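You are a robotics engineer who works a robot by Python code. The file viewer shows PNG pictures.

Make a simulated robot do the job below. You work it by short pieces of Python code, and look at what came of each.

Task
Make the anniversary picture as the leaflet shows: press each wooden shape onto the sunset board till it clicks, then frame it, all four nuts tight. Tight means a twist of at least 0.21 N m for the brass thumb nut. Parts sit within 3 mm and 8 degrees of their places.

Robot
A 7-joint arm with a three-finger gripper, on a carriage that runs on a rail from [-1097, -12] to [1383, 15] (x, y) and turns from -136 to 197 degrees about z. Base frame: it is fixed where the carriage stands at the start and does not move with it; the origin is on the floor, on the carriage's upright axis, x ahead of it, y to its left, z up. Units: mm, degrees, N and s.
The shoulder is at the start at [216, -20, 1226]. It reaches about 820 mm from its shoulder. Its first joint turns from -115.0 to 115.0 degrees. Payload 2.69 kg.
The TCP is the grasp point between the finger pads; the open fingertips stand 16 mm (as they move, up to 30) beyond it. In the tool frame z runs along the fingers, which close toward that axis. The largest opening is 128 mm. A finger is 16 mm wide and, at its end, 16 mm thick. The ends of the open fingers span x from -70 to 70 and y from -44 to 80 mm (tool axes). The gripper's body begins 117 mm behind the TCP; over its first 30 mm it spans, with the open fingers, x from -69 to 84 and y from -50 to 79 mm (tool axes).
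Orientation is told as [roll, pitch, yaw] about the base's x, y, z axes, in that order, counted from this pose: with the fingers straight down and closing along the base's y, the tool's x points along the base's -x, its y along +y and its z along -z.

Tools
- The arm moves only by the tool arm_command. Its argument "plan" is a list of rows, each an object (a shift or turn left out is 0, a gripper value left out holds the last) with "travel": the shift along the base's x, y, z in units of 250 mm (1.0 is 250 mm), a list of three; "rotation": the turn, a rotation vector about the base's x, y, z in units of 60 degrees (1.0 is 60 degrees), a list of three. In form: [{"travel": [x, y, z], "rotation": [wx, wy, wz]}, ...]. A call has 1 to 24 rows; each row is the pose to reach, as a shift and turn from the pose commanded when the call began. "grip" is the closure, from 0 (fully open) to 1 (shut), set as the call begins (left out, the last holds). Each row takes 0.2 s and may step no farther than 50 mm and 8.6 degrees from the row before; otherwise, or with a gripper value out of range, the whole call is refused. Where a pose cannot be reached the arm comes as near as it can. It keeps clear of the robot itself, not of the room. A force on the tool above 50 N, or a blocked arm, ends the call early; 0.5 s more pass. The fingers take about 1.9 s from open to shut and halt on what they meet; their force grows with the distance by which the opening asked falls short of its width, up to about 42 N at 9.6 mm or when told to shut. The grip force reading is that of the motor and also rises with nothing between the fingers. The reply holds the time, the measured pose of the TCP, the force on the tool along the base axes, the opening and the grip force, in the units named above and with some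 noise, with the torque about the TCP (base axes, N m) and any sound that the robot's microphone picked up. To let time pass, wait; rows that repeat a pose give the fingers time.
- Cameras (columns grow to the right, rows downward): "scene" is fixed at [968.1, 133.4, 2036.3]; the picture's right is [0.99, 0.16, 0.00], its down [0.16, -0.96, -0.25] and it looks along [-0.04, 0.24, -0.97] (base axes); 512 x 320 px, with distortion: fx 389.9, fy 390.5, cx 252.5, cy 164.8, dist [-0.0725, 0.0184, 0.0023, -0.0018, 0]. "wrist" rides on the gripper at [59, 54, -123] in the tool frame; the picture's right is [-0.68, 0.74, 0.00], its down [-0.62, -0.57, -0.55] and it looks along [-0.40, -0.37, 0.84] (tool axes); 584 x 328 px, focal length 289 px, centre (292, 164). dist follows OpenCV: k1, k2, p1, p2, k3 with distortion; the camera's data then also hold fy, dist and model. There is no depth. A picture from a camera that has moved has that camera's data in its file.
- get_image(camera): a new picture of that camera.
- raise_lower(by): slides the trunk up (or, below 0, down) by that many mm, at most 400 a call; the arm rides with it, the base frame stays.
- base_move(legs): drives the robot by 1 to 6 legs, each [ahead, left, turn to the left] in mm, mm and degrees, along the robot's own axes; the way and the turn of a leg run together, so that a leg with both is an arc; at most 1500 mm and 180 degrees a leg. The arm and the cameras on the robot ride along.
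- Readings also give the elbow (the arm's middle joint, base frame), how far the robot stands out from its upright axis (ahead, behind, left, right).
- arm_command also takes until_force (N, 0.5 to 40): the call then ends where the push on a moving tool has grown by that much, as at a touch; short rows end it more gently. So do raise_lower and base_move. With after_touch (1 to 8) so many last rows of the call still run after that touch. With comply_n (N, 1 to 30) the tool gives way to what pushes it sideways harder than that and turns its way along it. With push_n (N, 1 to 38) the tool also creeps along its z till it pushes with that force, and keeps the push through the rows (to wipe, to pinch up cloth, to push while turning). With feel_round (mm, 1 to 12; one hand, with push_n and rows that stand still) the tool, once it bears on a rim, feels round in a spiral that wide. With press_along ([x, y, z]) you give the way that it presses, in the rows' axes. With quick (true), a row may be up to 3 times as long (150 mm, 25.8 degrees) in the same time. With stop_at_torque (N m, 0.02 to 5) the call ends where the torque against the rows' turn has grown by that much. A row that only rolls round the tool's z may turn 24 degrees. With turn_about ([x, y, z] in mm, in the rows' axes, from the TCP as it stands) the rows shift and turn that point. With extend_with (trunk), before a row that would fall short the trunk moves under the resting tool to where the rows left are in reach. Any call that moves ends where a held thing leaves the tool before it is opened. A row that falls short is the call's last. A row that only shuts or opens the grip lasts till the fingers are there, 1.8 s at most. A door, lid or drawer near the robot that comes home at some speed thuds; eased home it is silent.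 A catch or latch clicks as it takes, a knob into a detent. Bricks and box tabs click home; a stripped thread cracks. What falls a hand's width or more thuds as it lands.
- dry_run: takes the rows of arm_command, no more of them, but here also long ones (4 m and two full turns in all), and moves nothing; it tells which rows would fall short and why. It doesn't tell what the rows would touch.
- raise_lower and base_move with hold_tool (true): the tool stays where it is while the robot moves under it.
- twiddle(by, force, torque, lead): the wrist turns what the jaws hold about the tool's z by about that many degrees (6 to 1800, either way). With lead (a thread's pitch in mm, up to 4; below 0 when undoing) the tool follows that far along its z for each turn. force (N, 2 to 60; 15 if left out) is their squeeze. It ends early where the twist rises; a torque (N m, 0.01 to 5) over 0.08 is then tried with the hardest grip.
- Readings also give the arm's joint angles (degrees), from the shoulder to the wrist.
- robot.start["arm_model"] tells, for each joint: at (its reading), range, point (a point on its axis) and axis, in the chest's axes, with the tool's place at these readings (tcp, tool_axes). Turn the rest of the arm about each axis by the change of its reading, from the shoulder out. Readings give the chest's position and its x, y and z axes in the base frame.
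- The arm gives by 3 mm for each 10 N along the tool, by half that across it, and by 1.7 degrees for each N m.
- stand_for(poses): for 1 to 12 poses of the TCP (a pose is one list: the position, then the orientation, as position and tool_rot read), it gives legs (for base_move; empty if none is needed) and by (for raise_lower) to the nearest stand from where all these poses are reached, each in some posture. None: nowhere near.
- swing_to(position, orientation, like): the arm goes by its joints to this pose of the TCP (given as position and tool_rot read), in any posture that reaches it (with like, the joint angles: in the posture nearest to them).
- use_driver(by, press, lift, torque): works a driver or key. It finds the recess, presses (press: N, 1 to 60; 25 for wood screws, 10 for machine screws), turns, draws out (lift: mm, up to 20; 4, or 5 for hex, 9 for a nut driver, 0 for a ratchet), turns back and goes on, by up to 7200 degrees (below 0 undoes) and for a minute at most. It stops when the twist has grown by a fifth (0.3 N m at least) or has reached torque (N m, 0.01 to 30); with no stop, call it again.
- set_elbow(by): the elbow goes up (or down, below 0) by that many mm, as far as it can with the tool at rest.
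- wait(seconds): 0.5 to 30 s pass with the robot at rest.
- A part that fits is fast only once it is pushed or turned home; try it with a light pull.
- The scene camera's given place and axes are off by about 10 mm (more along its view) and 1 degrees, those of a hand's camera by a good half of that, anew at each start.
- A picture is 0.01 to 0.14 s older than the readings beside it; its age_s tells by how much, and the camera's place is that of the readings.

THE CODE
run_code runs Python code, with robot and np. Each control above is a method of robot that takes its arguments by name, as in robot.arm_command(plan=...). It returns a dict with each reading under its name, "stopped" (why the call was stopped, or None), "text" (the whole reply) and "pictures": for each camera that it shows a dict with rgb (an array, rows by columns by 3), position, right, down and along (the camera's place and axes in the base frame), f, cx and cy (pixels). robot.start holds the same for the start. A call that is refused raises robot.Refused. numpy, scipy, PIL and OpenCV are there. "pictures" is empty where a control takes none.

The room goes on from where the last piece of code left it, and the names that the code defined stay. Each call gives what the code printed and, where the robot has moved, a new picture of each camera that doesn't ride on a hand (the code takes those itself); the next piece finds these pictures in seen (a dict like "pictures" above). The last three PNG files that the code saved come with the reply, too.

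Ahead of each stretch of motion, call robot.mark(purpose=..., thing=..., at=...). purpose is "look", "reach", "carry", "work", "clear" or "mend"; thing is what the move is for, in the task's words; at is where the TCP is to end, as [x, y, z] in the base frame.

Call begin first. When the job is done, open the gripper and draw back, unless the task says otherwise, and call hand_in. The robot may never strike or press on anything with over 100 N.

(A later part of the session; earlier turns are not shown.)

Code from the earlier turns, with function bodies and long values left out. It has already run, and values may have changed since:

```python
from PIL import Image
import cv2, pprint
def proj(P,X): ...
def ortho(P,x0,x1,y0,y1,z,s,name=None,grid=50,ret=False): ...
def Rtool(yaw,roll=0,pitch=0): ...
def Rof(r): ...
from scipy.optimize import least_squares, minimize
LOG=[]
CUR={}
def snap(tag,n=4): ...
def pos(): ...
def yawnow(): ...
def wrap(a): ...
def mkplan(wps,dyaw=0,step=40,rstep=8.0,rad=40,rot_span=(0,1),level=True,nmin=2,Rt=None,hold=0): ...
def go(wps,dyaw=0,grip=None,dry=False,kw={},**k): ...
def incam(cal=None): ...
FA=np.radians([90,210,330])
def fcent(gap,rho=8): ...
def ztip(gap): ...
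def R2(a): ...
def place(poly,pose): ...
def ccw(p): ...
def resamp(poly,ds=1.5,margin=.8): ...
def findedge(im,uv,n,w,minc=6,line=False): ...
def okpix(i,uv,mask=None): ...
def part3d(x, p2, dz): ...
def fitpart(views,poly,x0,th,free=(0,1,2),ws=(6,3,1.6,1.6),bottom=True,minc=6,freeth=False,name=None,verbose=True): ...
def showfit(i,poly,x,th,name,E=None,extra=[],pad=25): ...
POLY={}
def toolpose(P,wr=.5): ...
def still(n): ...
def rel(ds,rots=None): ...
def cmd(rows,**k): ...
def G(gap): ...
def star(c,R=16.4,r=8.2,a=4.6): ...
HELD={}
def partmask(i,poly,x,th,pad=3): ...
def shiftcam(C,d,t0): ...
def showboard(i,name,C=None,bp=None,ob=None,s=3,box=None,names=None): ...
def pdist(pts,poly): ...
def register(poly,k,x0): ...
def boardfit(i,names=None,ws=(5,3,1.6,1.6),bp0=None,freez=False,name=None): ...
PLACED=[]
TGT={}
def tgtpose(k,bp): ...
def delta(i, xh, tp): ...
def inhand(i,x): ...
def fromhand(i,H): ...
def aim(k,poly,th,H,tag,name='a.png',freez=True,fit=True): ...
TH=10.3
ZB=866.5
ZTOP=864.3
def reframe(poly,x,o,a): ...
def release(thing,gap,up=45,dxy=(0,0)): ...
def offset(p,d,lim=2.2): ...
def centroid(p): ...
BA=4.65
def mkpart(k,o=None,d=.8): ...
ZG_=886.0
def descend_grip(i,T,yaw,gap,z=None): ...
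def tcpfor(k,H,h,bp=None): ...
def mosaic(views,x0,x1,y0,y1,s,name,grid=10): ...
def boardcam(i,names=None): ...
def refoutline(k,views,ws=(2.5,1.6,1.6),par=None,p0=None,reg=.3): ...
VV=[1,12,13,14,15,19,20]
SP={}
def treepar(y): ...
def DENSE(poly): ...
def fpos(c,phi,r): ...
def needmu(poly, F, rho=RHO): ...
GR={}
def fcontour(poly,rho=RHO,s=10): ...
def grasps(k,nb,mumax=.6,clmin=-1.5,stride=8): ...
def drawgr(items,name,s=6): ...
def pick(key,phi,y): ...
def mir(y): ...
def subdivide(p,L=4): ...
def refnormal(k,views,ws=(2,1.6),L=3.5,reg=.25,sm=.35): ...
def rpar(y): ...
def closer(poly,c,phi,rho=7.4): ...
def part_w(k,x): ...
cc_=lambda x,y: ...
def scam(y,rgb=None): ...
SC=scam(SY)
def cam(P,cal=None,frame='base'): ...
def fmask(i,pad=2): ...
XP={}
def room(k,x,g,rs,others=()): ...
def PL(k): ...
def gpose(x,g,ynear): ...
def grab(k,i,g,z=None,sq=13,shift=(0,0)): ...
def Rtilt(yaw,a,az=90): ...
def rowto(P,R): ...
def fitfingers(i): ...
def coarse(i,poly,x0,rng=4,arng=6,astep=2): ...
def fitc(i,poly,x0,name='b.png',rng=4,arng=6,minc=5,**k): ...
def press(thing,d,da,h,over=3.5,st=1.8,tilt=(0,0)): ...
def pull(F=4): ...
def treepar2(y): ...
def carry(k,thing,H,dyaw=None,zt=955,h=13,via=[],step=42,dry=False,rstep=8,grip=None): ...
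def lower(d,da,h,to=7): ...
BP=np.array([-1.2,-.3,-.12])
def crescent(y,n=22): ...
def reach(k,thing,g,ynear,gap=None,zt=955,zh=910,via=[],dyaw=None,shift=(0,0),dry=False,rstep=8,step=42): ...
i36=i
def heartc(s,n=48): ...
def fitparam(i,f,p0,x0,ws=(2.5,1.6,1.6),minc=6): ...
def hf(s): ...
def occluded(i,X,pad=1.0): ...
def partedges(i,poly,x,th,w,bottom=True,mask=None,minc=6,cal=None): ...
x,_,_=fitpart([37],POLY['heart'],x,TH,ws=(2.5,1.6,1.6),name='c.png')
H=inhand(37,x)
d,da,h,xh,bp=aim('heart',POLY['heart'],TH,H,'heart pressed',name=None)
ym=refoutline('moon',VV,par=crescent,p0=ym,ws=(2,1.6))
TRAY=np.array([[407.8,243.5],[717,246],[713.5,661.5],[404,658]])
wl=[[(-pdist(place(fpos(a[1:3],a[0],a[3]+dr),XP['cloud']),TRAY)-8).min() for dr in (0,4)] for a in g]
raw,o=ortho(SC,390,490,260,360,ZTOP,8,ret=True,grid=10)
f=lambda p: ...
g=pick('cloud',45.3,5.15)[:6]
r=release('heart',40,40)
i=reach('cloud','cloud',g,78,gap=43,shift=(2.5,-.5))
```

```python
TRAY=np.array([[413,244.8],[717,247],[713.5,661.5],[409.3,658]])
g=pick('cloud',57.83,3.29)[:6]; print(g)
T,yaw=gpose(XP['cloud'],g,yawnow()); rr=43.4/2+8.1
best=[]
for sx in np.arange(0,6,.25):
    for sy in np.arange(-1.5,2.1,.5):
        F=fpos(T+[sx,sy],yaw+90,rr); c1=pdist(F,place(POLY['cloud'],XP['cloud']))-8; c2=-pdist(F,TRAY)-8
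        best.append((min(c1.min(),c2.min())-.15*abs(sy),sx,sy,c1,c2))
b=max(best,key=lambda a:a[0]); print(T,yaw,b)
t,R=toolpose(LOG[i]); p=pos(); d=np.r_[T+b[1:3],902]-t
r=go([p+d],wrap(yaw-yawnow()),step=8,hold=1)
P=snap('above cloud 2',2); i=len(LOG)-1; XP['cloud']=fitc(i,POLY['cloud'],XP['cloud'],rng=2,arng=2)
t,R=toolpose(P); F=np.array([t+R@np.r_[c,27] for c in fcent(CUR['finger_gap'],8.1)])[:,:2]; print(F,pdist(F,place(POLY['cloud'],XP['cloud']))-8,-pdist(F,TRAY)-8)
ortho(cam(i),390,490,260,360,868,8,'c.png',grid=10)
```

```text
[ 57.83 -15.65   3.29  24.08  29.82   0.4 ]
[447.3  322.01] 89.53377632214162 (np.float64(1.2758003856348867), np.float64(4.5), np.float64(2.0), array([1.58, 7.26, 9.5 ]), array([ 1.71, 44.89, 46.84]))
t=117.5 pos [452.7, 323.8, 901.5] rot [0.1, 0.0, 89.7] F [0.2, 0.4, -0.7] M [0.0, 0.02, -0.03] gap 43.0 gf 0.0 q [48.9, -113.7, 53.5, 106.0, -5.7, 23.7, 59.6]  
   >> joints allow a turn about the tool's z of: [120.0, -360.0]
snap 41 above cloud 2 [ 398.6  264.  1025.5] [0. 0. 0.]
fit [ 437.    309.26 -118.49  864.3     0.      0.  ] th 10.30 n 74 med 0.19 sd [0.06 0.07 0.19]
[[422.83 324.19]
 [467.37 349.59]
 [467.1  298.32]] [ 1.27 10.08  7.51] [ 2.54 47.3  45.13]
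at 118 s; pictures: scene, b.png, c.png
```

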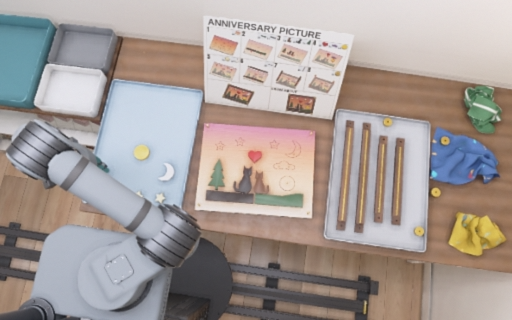

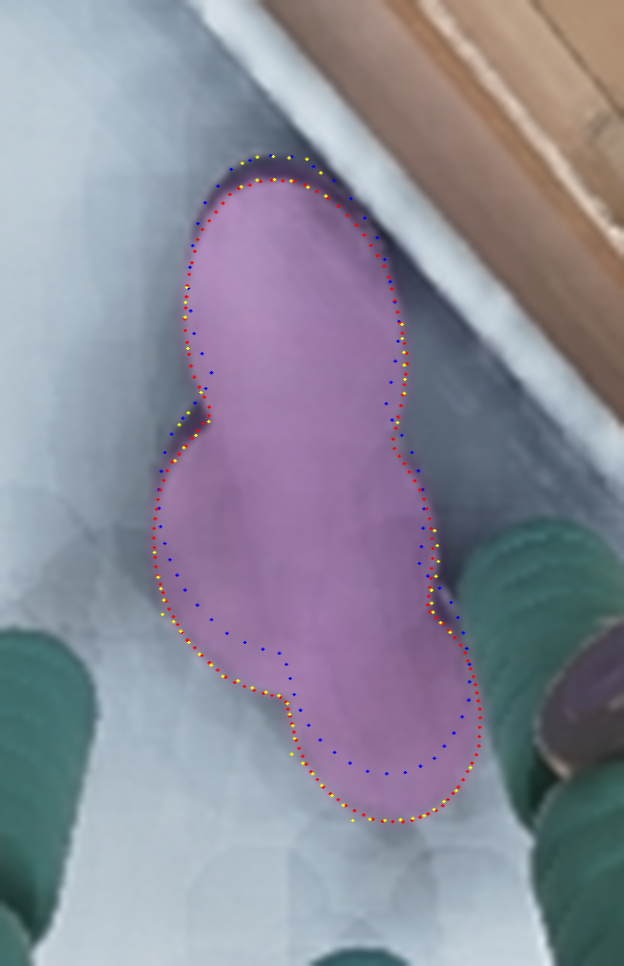

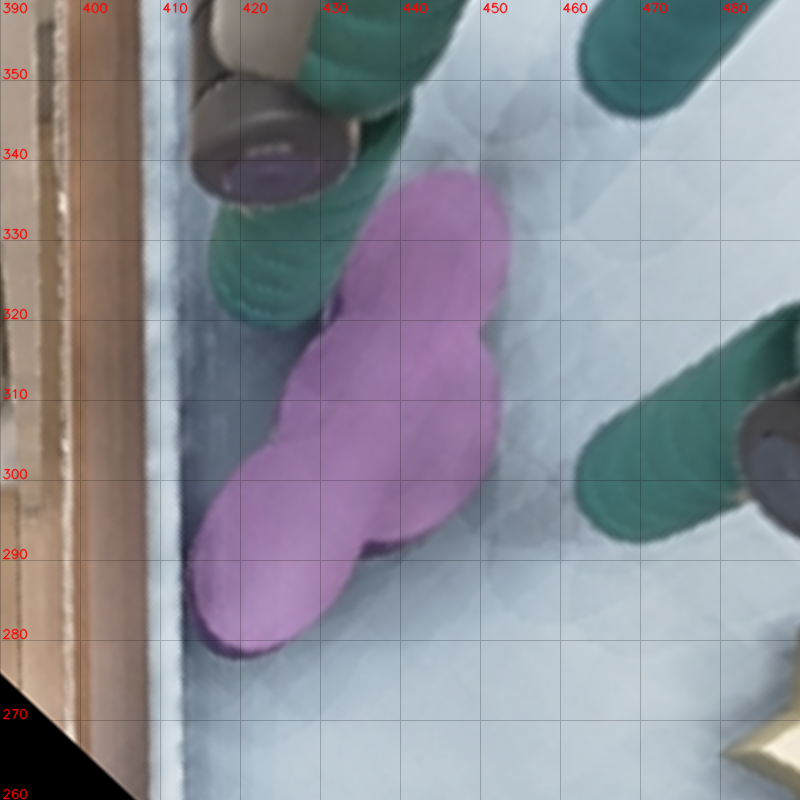

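```python
z=ZG_-t[2]
r=cmd(rel([[-.5,.2,z*f] for f in (.2,.5,.8,1)]),until_force=8)
if not r['stopped']:
    r=cmd(rel([[-1.2,-1,0],[-2.2,-1.8,0],[-2.2,-1.8,0]]),grip=G(37))
    r=cmd(still(1),grip=G(18))
    P=snap('cloud gripped',3); j=len(LOG)-1
    x=fitc(j,POLY['cloud'],XP['cloud']+[2,0,0,0,0,0],rng=5,arng=8); H=inhand(j,x)
    t,R=toolpose(P); print('H',H[0],'grip centre',(t[:2]-x[:2])@R2(x[2]),'phi %.1f'%((yawnow()+90-x[2])%120),'r %.1f'%(CUR['finger_gap']/2+8.15))
```

```text
t=118.8 pos [451.2, 323.2, 885.9] rot [0.1, 0.1, 89.6] F [0.0, 0.1, 0.2] M [0.0, 0.0, -0.01] gap 43.0 gf 0.1 q [51.4, -115.9, 57.6, 102.5, -5.6, 23.0, 59.6]  
   >> joints allow a turn about the tool's z of: [120.0, -360.0]
t=119.5 pos [450.3, 322.6, 884.2] rot [0.1, 0.1, 89.6] F [-0.8, -0.6, -0.1] M [0.01, 0.0, 0.0] gap 37.1 gf 0.2 q [51.2, -116.0, 57.6, 102.3, -5.7, 23.1, 60.0]  
   >> joints allow a turn about the tool's z of: [120.0, -360.0]
t=120.5 pos [450.3, 322.5, 884.2] rot [0.1, 0.1, 89.6] F [0.6, -0.1, -0.1] M [-0.02, -0.01, -0.02] gap 30.6 gf 41.8 q [51.1, -116.0, 57.6, 102.3, -5.7, 23.1, 60.0]  
   >> mean force: [-0.2, 0.17, -0.34]
   >> joints allow a turn about the tool's z of: [120.0, -360.0]
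snap 42 cloud gripped [ 395.1  261.1 1009.7] [0. 0. 0.]
fit [ 437.38  306.59 -121.03  864.3     0.      0.  ] th 10.30 n 69 med 0.16 sd [0.06 0.06 0.18]
H [15.48 12.14 20.94] grip centre [-19.53   2.58] phi 60.6 r 23.5
at 121 s; pictures: scene, b.png
```

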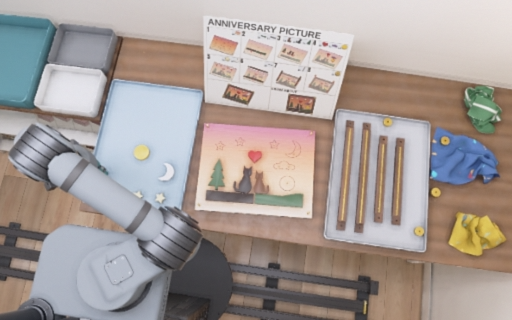

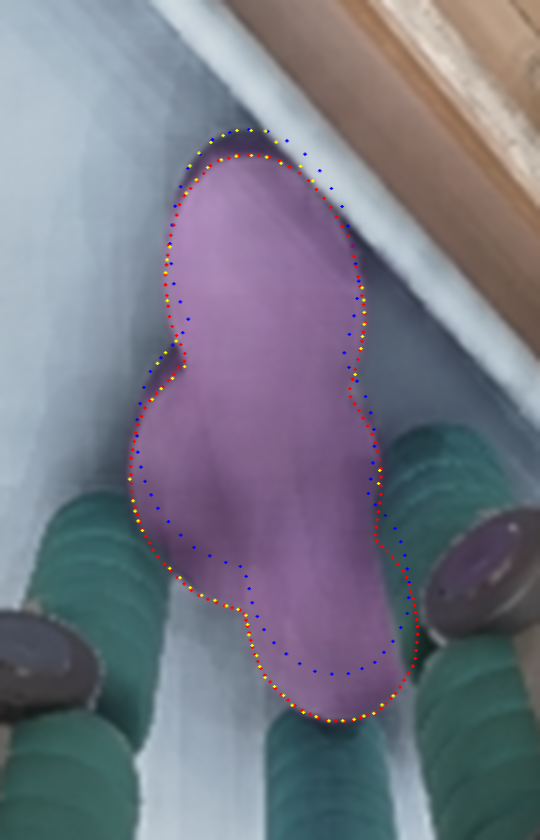

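```python
x4,_,_=fitpart([j],POLY['cloud'],x,TH,free=(0,1,2,3),ws=(1.6,1.6)); print(inhand(j,x4)[0])
T,yaw=tcpfor('cloud',H,13); p=pos(); dy=wrap(yaw-yawnow()); print(T,yaw,dy)
wp=[[p[0]+4,p[1],955],[T[0],T[1],955],T]
rows=mkplan(wp,dy,step=42,rad=45,rot_span=(.06,.97),hold=1); txt=robot.dry_run(plan=rows)['text']; print(len(rows),txt)
if 'every row' in txt:
    robot.mark(purpose='carry',thing='cloud',at=[T[0],T[1],T[2]-13])
    r=cmd(rows)
    d,da,h,xh,bp=aim('cloud',POLY['cloud'],TH,H,'hover cloud'); showfit(len(LOG)-1,POLY['cloud'],xh,TH,'b.png'); print(inhand(len(LOG)-1,xh)[0])
```

```text
fit [ 437.41  306.62 -121.04  864.21    0.      0.  ] th 10.30 n 69 med 0.15 sd [0.11 0.09 0.18 0.3 ]
[15.46 12.11 21.03]
[992.73 450.71 910.74] -144.81454078507062 125.58545921492941
20 every row is in reach
t=124.7 pos [991.3, 450.3, 911.5] rot [0.2, -0.1, -145.1] F [-0.7, 0.2, 0.2] M [-0.03, -0.01, 0.03] gap 30.6 gf 42.4 q [76.8, -50.1, 53.7, 100.2, -8.3, 30.6, -158.3]  
   >> joints allow a turn about the tool's z of: [330.0, -10.0]
snap 43 hover cloud [1071.5  438.4 1034.5] [0. 0. 0.]
fit [1011.18  447.29    4.05  890.23   -0.24   -0.03] th 10.30 n 65 med 0.20 sd [0.07 0.07 0.19]
board [-0.54 -2.27 -0.12] dz -0.46 n 332 med 0.19 sd [0.04 0.05 0.03 0.09]
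AIM d [1.85 0.27] da 0.48 height 12.97 tilt [-0.24 -0.03]
[15.57 12.27 20.94]
at 125 s; pictures: scene, a.png, b.png
```

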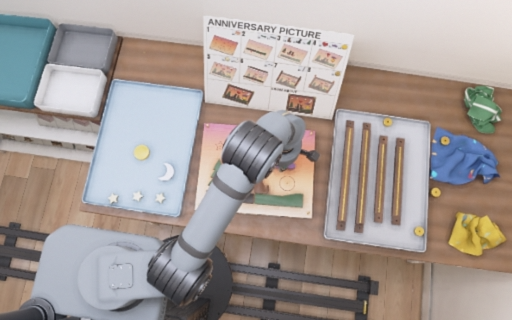

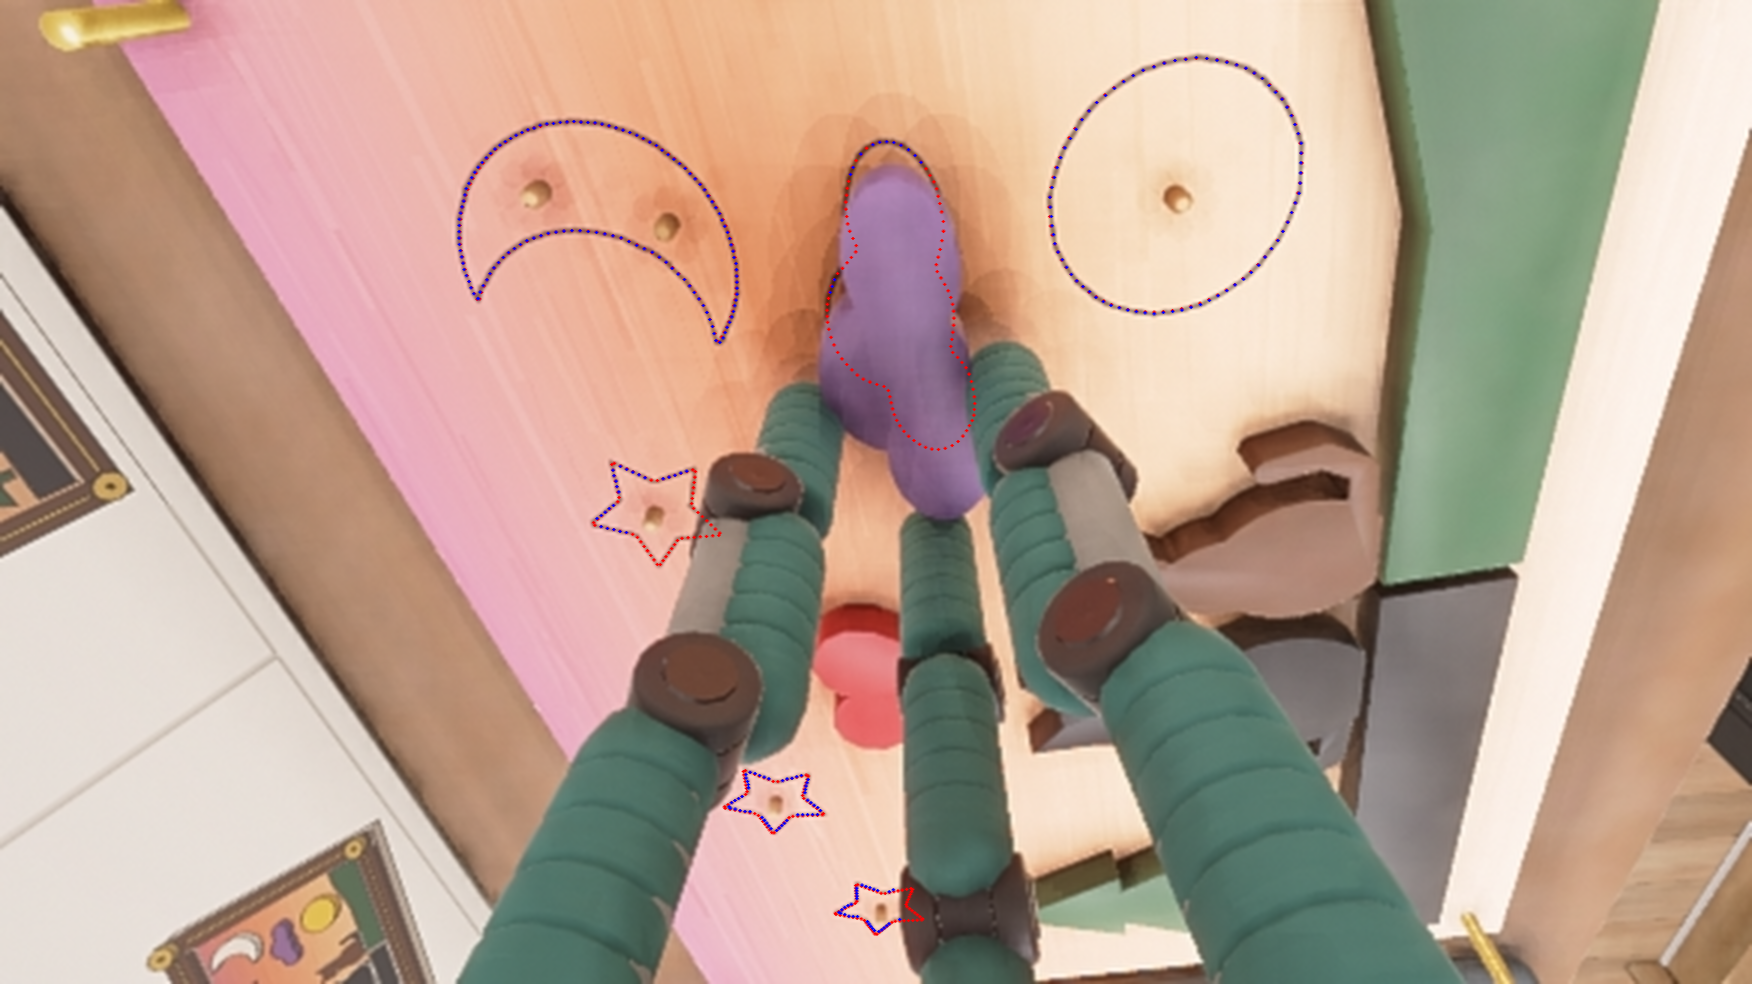

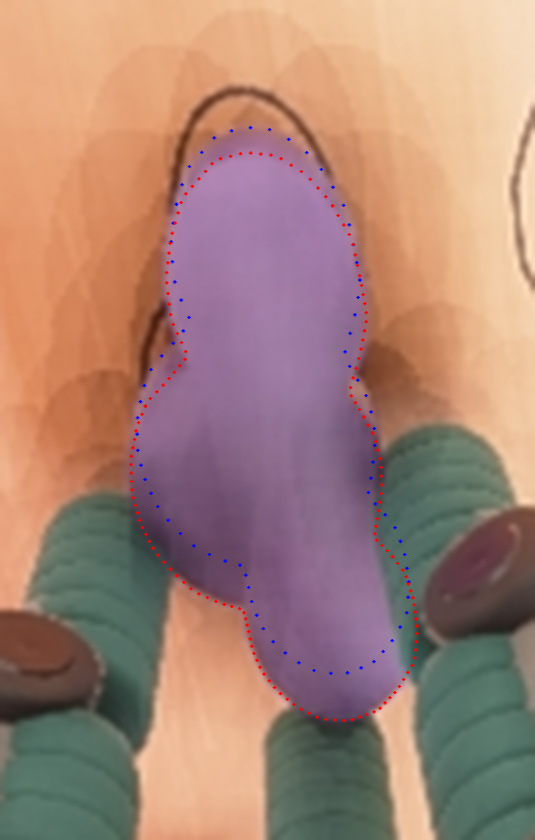

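```python
r=press('cloud',d,da,h,over=4.3,tilt=xh[4:])
if 'snap' in r['text']: r=pull(4)
d,da,h,xh,bp=aim('cloud',POLY['cloud'],TH,H,'cloud pressed')
```

```text
t=127.0 pos [993.1, 449.7, 897.6] rot [0.0, 0.2, -144.6] F [-0.8, -0.6, 7.0] M [-0.05, -0.11, 0.02] gap 30.6 gf 41.2 q [77.0, -50.1, 55.9, 99.6, -7.4, 28.2, -158.8]  
   >> joints allow a turn about the tool's z of: [330.0, -10.0]
   >> heard: snap
t=127.9 pos [993.1, 449.7, 897.7] rot [0.0, 0.0, -144.3] F [0.1, -0.6, -1.7] M [-0.01, -0.02, 0.02] gap 30.6 gf 41.9 q [77.1, -50.1, 55.7, 99.7, -7.1, 28.3, -159.1]  
   >> mean force: [0.51, 0.34, -1.86]
   >> joints allow a turn about the tool's z of: [340.0, -10.0]
snap 44 cloud pressed [1074.2  438.6 1021.8] [0. 0. 0.]
fit [1013.28  447.49    4.38  877.09    0.03    0.08] th 10.30 n 68 med 0.24 sd [0.08 0.07 0.2 ]
board [-0.14 -2.64 -0.12] dz -0.15 n 316 med 0.20 sd [0.05 0.06 0.03 0.08]
AIM d [ 0.15 -0.19] da 0.15 height 0.15 tilt [0.03 0.08]
at 128 s; pictures: scene, a.png
```

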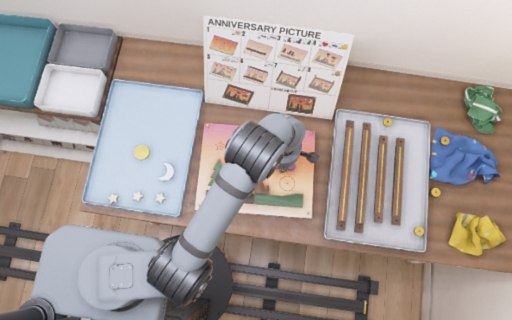

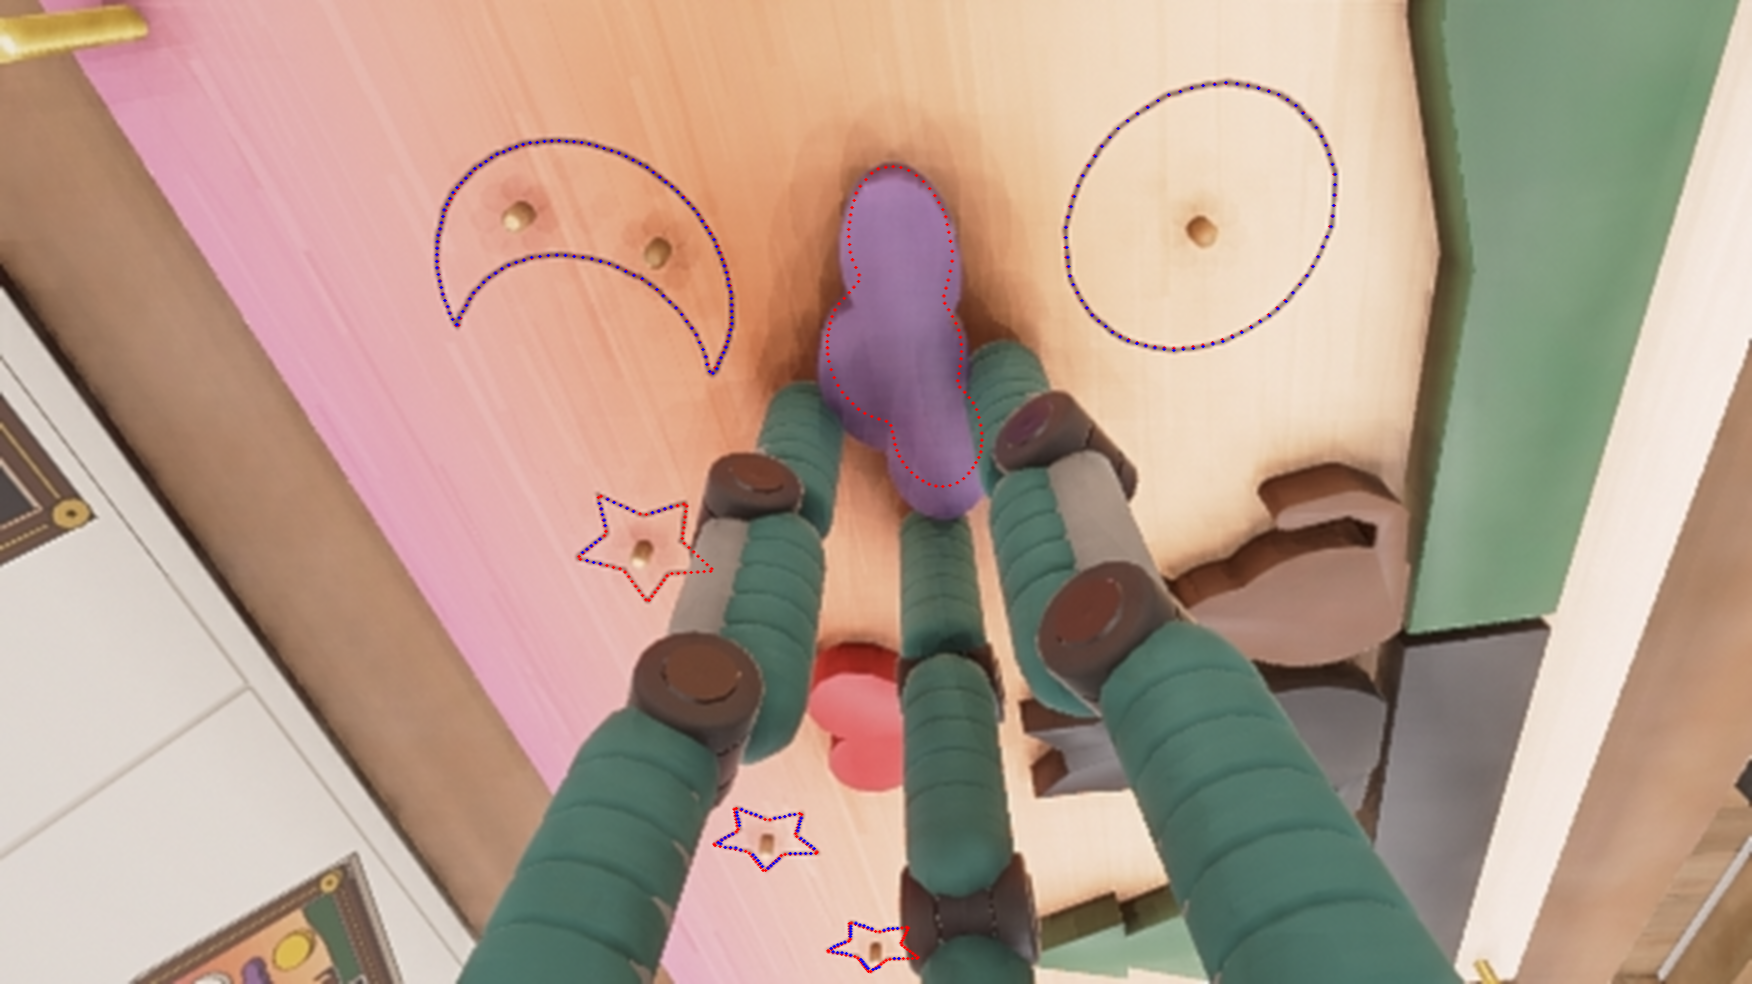

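```python
PLACED.append('cloud')
def pull(F=4):
    up=(CUR['contact_force'][2]+F)*.31+1.1
    return cmd(rel([[0,0,z] for z in (up*.5,up,up,up)]))
for ph in range(-20,25,5):
    F=fpos(TGT['sun'][:2],ph,34); print(ph,np.round(min(pdist(F,place(POLY[q],TGT[q])).min() for q in ('green','cloud'))-8,1),end='; ')
XP['sun'],_,_=fitpart([21,36],POLY['sun'],XP['sun']+[2,0,0,0,0,0],TH,free=(0,1),ws=(4,2,1.6)); XP['sun'][2]=BA
g=np.array([(-2-BA)%120,0,0,31.4,6,.02])
r=release('cloud',38,40)
i=reach('sun','sun',g,150,gap=58)
```

```text
-20 2.0; -15 2.7; -10 2.7; -5 3.4; 0 4.6; 5 4.1; 10 2.7; 15 0.9; 20 -0.6; fit [558.8  425.97   0.   864.3    0.     0.  ] th 10.30 n 233 med 0.30 sd [0.04 0.05]
t=129.2 pos [993.8, 449.7, 939.4] rot [-0.1, 0.1, -144.3] F [0.2, -0.5, 0.0] M [-0.01, 0.01, 0.01] gap 37.3 gf 0.1 q [76.7, -49.5, 49.1, 101.5, -8.6, 33.9, -160.8]  
   >> joints allow a turn about the tool's z of: [340.0, -10.0]
to [558.8  425.97] 148.0 -67.69999999999999 14 every row is in reach
t=132.5 pos [559.1, 427.5, 910.0] rot [0.3, -0.1, 148.1] F [-0.3, -0.2, 0.2] M [-0.01, -0.01, 0.01] gap 57.4 gf 0.1 q [52.2, -93.0, 51.0, 111.1, -4.5, 20.7, -22.6]  
   >> joints allow a turn about the tool's z of: [200.0, -150.0]
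snap 45 above sun [ 582.3  348.  1034.2] [0. 0. 0.]
fit [558.73 425.91   4.65 864.3    0.     0.  ] th 10.30 n 139 med 0.13 sd [0.05 0.05]
at 132 s; pictures: scene, b.png, a.png
```

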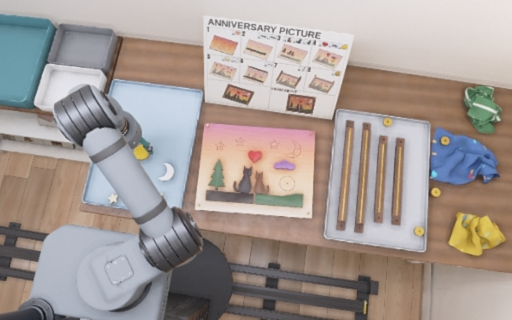

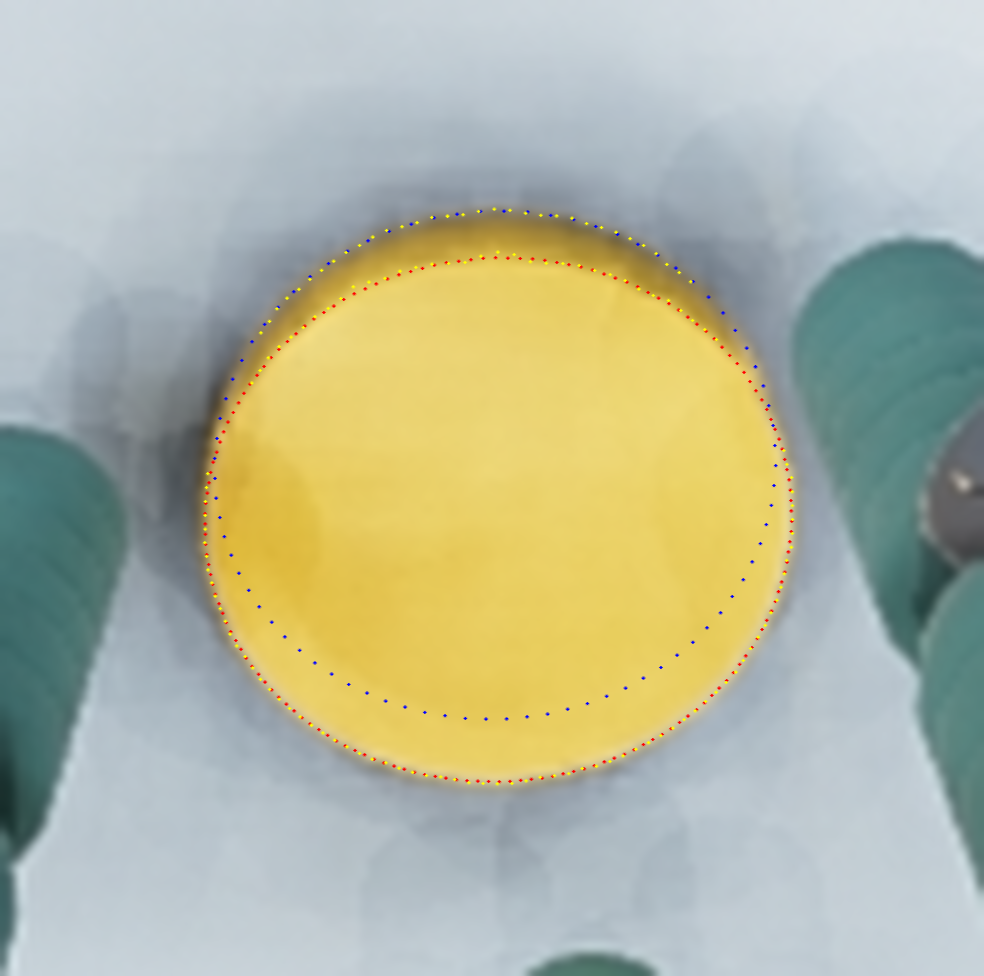

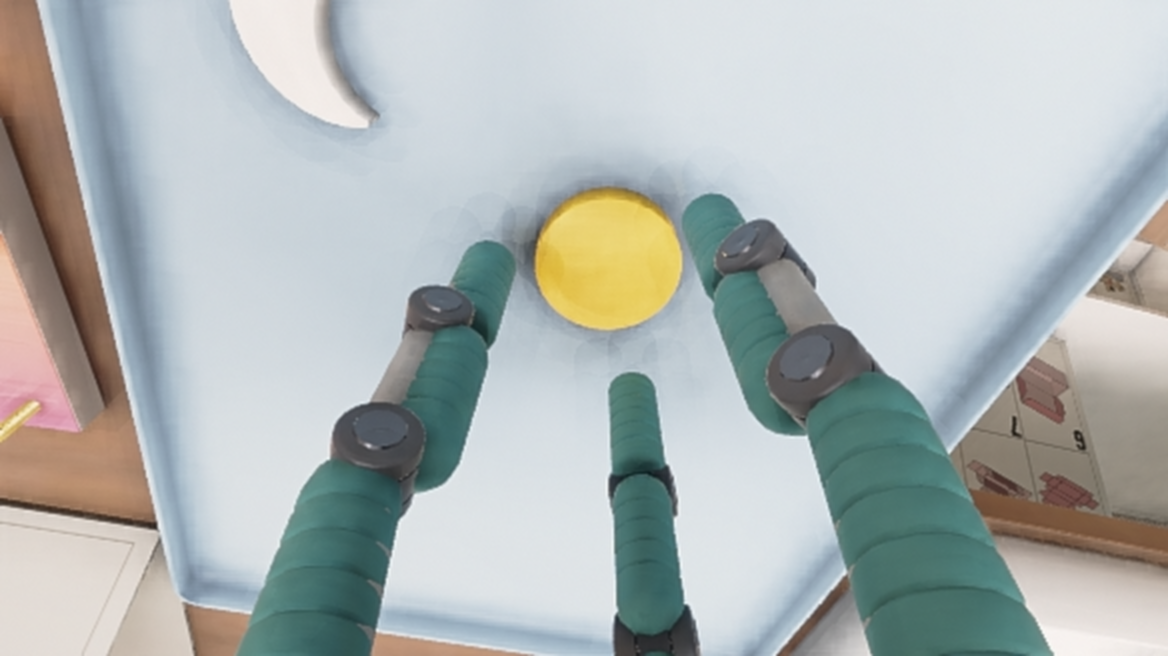

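```python
def aim(k,poly,th,H,tag,name='a.png',freez=True,fit=True):
    P=snap(tag,3); i=len(LOG)-1; P['placed']=list(PLACED)
    xh=fromhand(i,H)
    if fit: xh,_,_=fitpart([i],poly,xh,th,free=(0,1) if k=='sun' else (0,1,2),ws=(2.5,1.6,1.6))
    m=partmask(i,poly,xh,th)
    for q in PLACED: m|=partmask(i,POLY[q],np.r_[tgtpose(q,BP),ZB+TH,0,0],TH,4)
    HELD[i]=m
    bp,dz=boardfit(i,freez=freez,name=name); d,da=delta(i,xh,tgtpose(k,bp)); h=xh[3]-th-(ZB-dz)
    print('AIM d',d,'da %.2f'%da,'height %.2f'%h,'tilt',xh[4:]); return d,da,h,xh,bp
XP['sun'][2]=BA-3.5; g[0]+=3.5
H=grab('sun',i,g)
if 40<CUR['finger_gap']<50 and CUR['gripper_force']>30:
    r=carry('sun','sun',H)
    d,da,h,xh,bp=aim('sun',POLY['sun'],TH,H,'hover sun'); showfit(len(LOG)-1,POLY['sun'],xh,TH,'c.png')
```

```text
t=133.6 pos [559.3, 426.7, 885.7] rot [-0.1, 0.3, 147.7] F [-0.3, -0.1, 0.7] M [0.01, 0.0, 0.0] gap 57.4 gf 0.1 q [51.7, -92.9, 55.5, 109.5, -5.1, 17.6, -19.5]  
   >> joints allow a turn about the tool's z of: [200.0, -310.0]
t=134.5 pos [559.4, 426.7, 885.7] rot [-0.1, 0.3, 147.7] F [-0.9, 0.3, -0.7] M [0.04, 0.0, -0.04] gap 46.6 gf 41.0 q [51.7, -93.0, 55.5, 109.5, -5.1, 17.6, -19.5]  
   >> mean force: [-0.2, 0.18, 0.11]
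   >> joints allow a turn about the tool's z of: [200.0, -310.0]
snap 46 sun gripped [ 578.6  347.5 1009.4] [0. 0. 0.]
fit [558.11 426.27   1.15 864.3    0.     0.  ] th 10.30 n 116 med 0.24 sd [0.07 0.06]
H [-0.2  -0.38 21.4 ] grip centre [-0.14 -0.39] phi 116.5 r 31.5 planned [116.85   0.     0.    31.4 ]
to [1028.91  396.13  911.2 ] 151.10326984215885 3.4032698421588634 16 every row is in reach
t=138.0 pos [1027.8, 395.5, 912.2] rot [-0.2, -0.1, 151.1] F [-0.3, 0.3, -0.3] M [0.01, -0.04, -0.04] gap 46.6 gf 42.1 q [85.5, -51.8, 53.2, 104.4, -6.0, 25.8, -101.1]  
   >> joints allow a turn about the tool's z of: [280.0, -70.0]
snap 47 hover sun [1054.5  317.4 1035.7] [0. 0. 0.]
fit [1027.6   395.46    4.55  891.      0.3     0.33] th 10.30 n 114 med 0.18 sd [0.06 0.05]
board [-0.64 -0.66 -0.22] dz -0.77 n 133 med 0.10 sd [0.09 0.17 0.07 0.16]
AIM d [1.82 0.57] da -0.12 height 13.43 tilt [0.3  0.33]
at 138 s; pictures: scene, b.png, a.png, c.png
```

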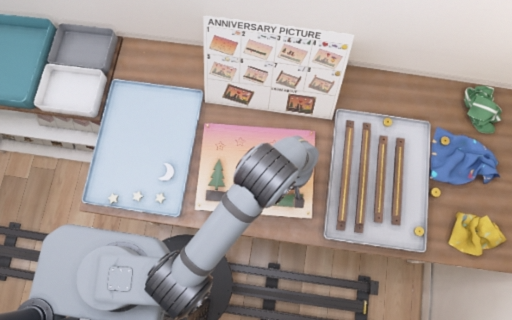

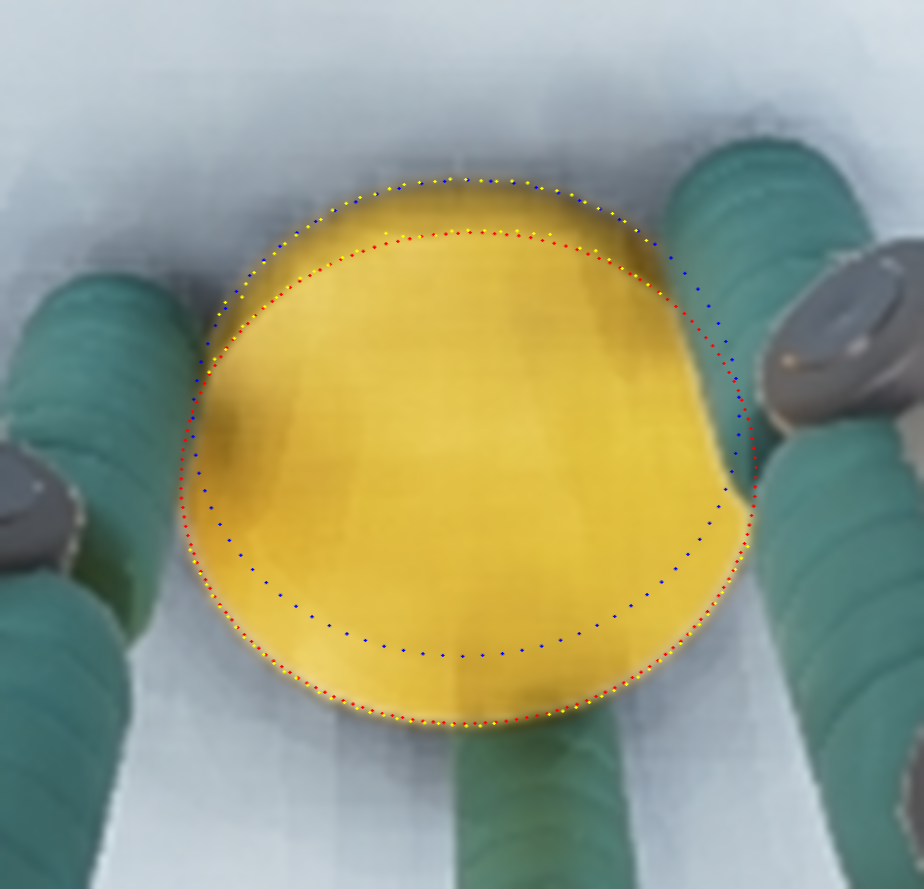

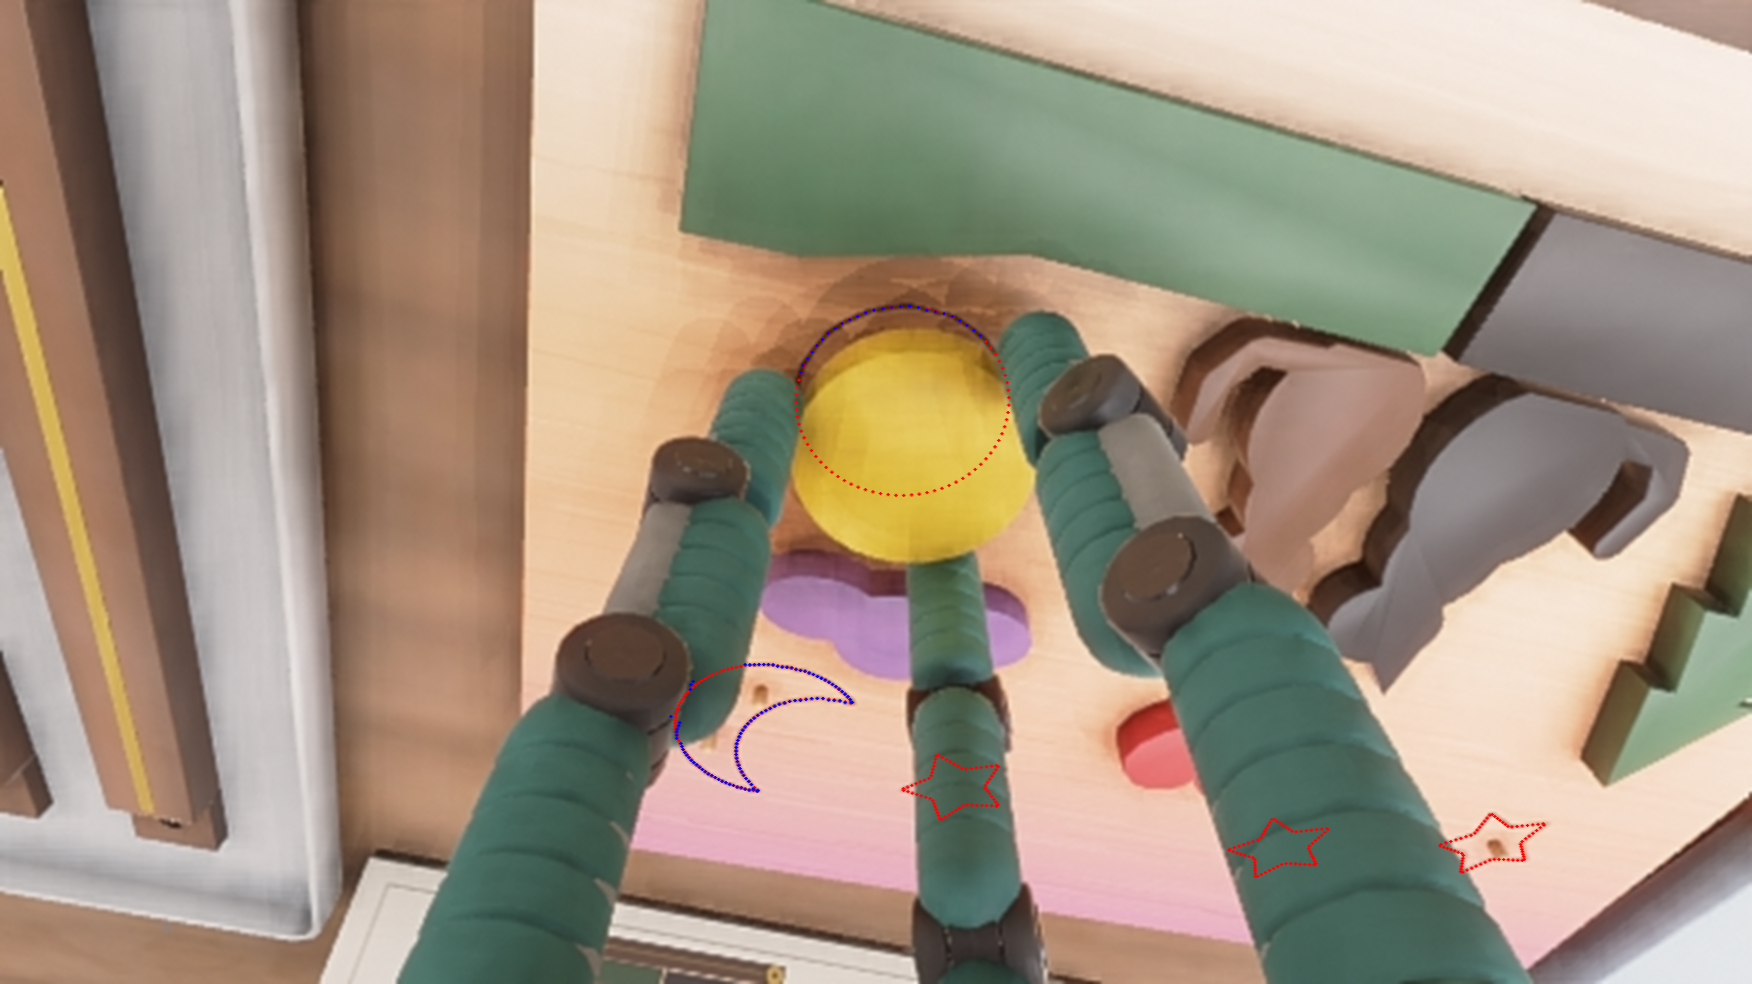

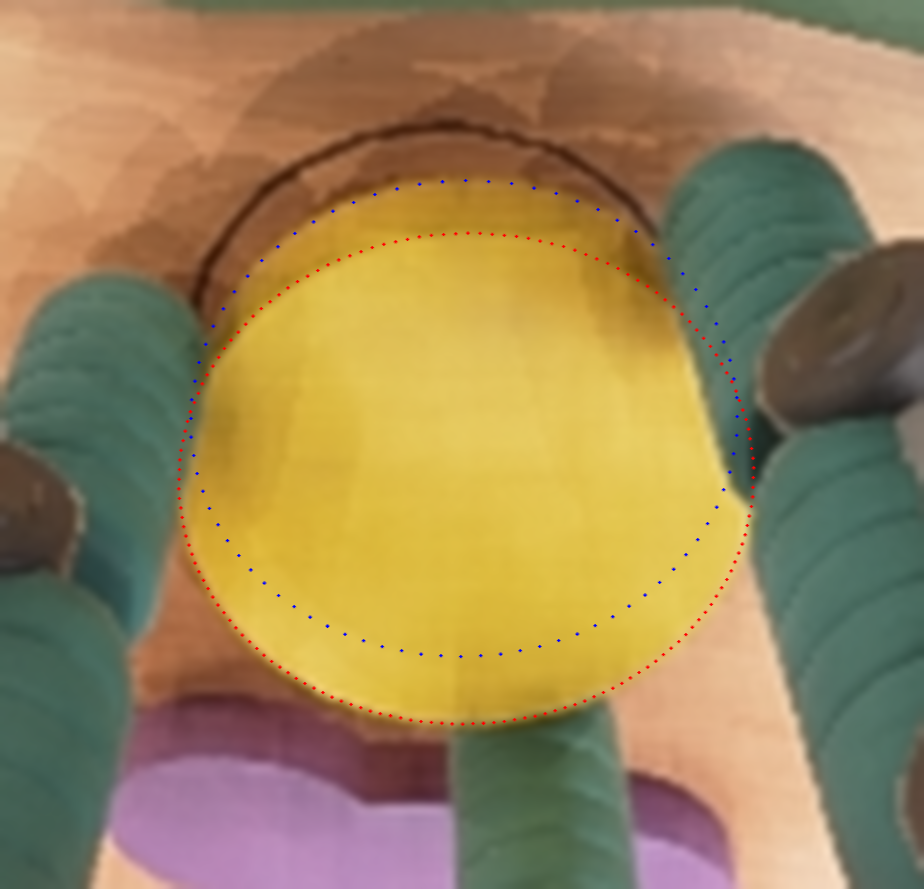

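```python
r=press('sun',d,0,h,over=4.3,tilt=xh[4:])
if 'snap' in r['text']: r=pull(4)
d,da,h,xh,bp=aim('sun',POLY['sun'],TH,H,'sun pressed',name=None)
for k in ('sA','sB','sC','moon'):
    x=XP[k]
    rows=[rowto([1000,400,955],Rof(CUR)),rowto([800,380,955],Rtool(135)),rowto([x[0],x[1],955],Rtool(125)),rowto([x[0],x[1],886],Rtool(125))]
    print(k,x[:3],robot.dry_run(plan=rows)['text'])
print(CUR['chest position'],CUR['trunk travel left (down, up)'])
```

```text
t=140.3 pos [1028.9, 397.1, 897.7] rot [-0.1, 0.2, 151.2] F [-1.7, 0.5, 12.2] M [-0.16, -0.01, 0.02] gap 46.6 gf 41.7 q [85.2, -51.6, 54.9, 103.1, -6.9, 25.4, -100.0]  
   >> joints allow a turn about the tool's z of: [280.0, -70.0]
   >> heard: snap
t=141.2 pos [1029.0, 397.1, 897.7] rot [-0.1, 0.2, 151.2] F [0.0, 0.6, -1.9] M [-0.06, -0.05, 0.02] gap 46.6 gf 42.2 q [85.2, -51.7, 54.6, 103.5, -6.8, 25.3, -100.0]  
   >> mean force: [-0.39, 0.05, -2.9]
   >> joints allow a turn about the tool's z of: [280.0, -70.0]
snap 48 sun pressed [1055.3  318.5 1020.8] [0. 0. 0.]
fit [1028.83  396.42    4.58  876.06    0.04    0.12] th 10.30 n 116 med 0.16 sd [0.06 0.05]
board [-1.84 -0.47 -0.72] dz 0.07 n 119 med 0.08 sd [0.73 1.09 0.49 0.41]
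AIM d [-0.86 -1.07] da -0.65 height -0.67 tilt [0.04 0.12]
sA [504.77 268.44  21.67] would fall short: row 3, 4 (row 3: the arm would meet the robot's body; short by 16.0 mm and 0.0 degrees; another posture of the arm reaches the last pose; with extend_with the robot looks for a place from which the rows are in reach)
sB [578.5  287.32  -8.74] every row is in reach
sC [649.22 293.04 -13.83] every row is in reach
moon [655.82 373.12  14.34] every row is in reach
[670.2, 7.4, 1244.1] [-864.0, 126.0]
at 141 s; pictures: scene
```

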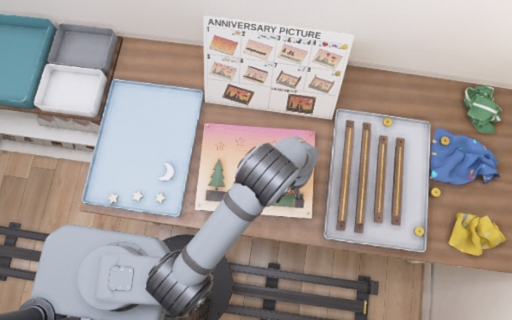

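```python
PLACED.append('sun')
for j in (43,44): boardcam(j,['sun','moon','star3']); VV.append(j)
SP['star3']=refoutline('star3',VV,par=lambda y:star(y[:2],y[2],y[3],y[4]),p0=SP['star3'])
ym=refoutline('moon',VV,par=crescent,p0=ym,ws=(2,1.6))
mm=crescent([ym[0],ym[1],ym[2]+.75,ym[3],ym[4],ym[5]-.75]); o=centroid(mm); POLY['moon']=(mm-o)@R2(BA); TGT['moon']=np.r_[o,BA]
ps,x=fitparam(i36,lambda y:ccw(star((0,0),y[0],y[1],0)),[17.6,9.5],XP['sA'])
ps2,x=fitparam(i36,lambda y:ccw(star((0,0),y[0],y[1],0)),[17.6,9.5],XP['sB'])
for k in ('star1','star2','star3'): POLY[k]=ccw(star((0,0),*((ps+ps2)/2),0)); TGT[k]=np.r_[SP[k][:2],BA]
for k in ('sA','sB','sC'): XP[k],_,_=fitpart([36,40,41],PL(k),XP[k],TH,ws=(2.5,1.6))
s=least_squares(lambda c:np.diff(closer(POLY['star1'],c,90)),[0,5.1]); cs=s.x; rs=closer(POLY['star1'],cs,90)[0]; print(cs,rs)
def sgrip(n): a=90+72*n; return np.array([a%120,*(R2(72*n)@[0,cs[1]]),rs,20,.02])
for k in ('sA','sB','sC'):
    for n in range(5):
        g=sgrip(n); F=place(fpos(g[1:3],g[0],rs+4.5),XP[k]); T,yaw=gpose(XP[k],g,150)
        print(k,n,'wall %.1f'%(-pdist(F,TRAY)-8).min(),'self',pdist(F,place(PL(k),XP[k]))-8,'T',T,'yaw %.0f'%yaw)
for yaw in (30,60,90,150,180,210):
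    x=XP['sA']; rows=[rowto([1000,400,955],Rof(CUR)),rowto([800,380,955],Rtool(150)),rowto([620,330,955],Rtool((150+yaw)/2)),rowto([x[0],x[1],955],Rtool(yaw)),rowto([x[0],x[1],886],Rtool(yaw))]
    print(yaw,robot.dry_run(plan=rows)['text'][:130])
```

```text
board [-0.56 -2.16 -0.19] dz -0.67 n 235 med 0.11 sd [0.05 0.06 0.03 0.09]
board [-0.19 -2.51 -0.2 ] dz -0.32 n 232 med 0.14 sd [0.05 0.06 0.03 0.08]
star3 n 390 med 0.09 [972.43 513.51  16.21   8.68   4.42]
moon n 848 med 0.09 [1031.09  508.3    26.98 1014.18  513.95   24.89]
param [18.09  9.5 ] [504.78 268.43  21.6  864.3    0.     0.  ] med 0.11
param [18.08  9.62] [578.53 287.33  -8.84 864.3    0.     0.  ] med 0.06
fit [504.75 268.09  21.91 864.3    0.     0.  ] th 10.30 n 192 med 0.20 sd [0.04 0.07 0.19]
fit [578.52 287.01  -8.99 864.3    0.     0.  ] th 10.30 n 204 med 0.28 sd [0.06 0.08 0.27]
fit [649.24 292.78 -14.4  864.3    0.     0.  ] th 10.30 n 205 med 0.26 sd [0.08 0.09 0.32]
[0.   5.27] 20.215740382841364
sA 0 wall 0.2 self [3.9  3.67 3.67] T [502.79 272.97] yaw 142
sA 1 wall -6.3 self [3.67 3.9  3.67] T [499.5  267.73] yaw 94
sA 2 wall -14.4 self [3.67 3.9  3.67] T [503.47 262.98] yaw 166
sA 3 wall -1.5 self [3.67 3.67 3.9 ] T [509.22 265.29] yaw 118
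sA 4 wall -6.4 self [3.9  3.67 3.67] T [508.8  271.47] yaw 190
sB 0 wall 22.5 self [3.9  3.67 3.67] T [579.34 292.21] yaw 111
sB 1 wall 10.7 self [3.67 3.9  3.67] T [573.82 289.4 ] yaw 183
sB 2 wall 12.0 self [3.67 3.9  3.67] T [574.79 283.28] yaw 135
sB 3 wall 6.2 self [3.67 3.67 3.9 ] T [580.91 282.32] yaw 207
sB 4 wall 10.8 self [3.9  3.67 3.67] T [583.72 287.84] yaw 159
sC 0 wall 25.9 self [3.9  3.67 3.67] T [650.55 297.88] yaw 106
sC 1 wall 16.4 self [3.67 3.9  3.67] T [644.79 295.6 ] yaw 178
sC 2 wall 19.3 self [3.67 3.9  3.67] T [645.18 289.42] yaw 130
sC 3 wall 10.3 self [3.67 3.67 3.9 ] T [651.18 287.88] yaw 202
sC 4 wall 16.5 self [3.9  3.67 3.67] T [654.5  293.11] yaw 154
30 every row is in reach
60 every row is in reach
90 every row is in reach
150 would fall short: row 5 (row 5: the arm would meet the robot's body; short by 56.0 mm and 0.0 degrees; another posture of the arm 
180 every row is in reach
210 every row is in reach
at 141 s; pictures: scene
```

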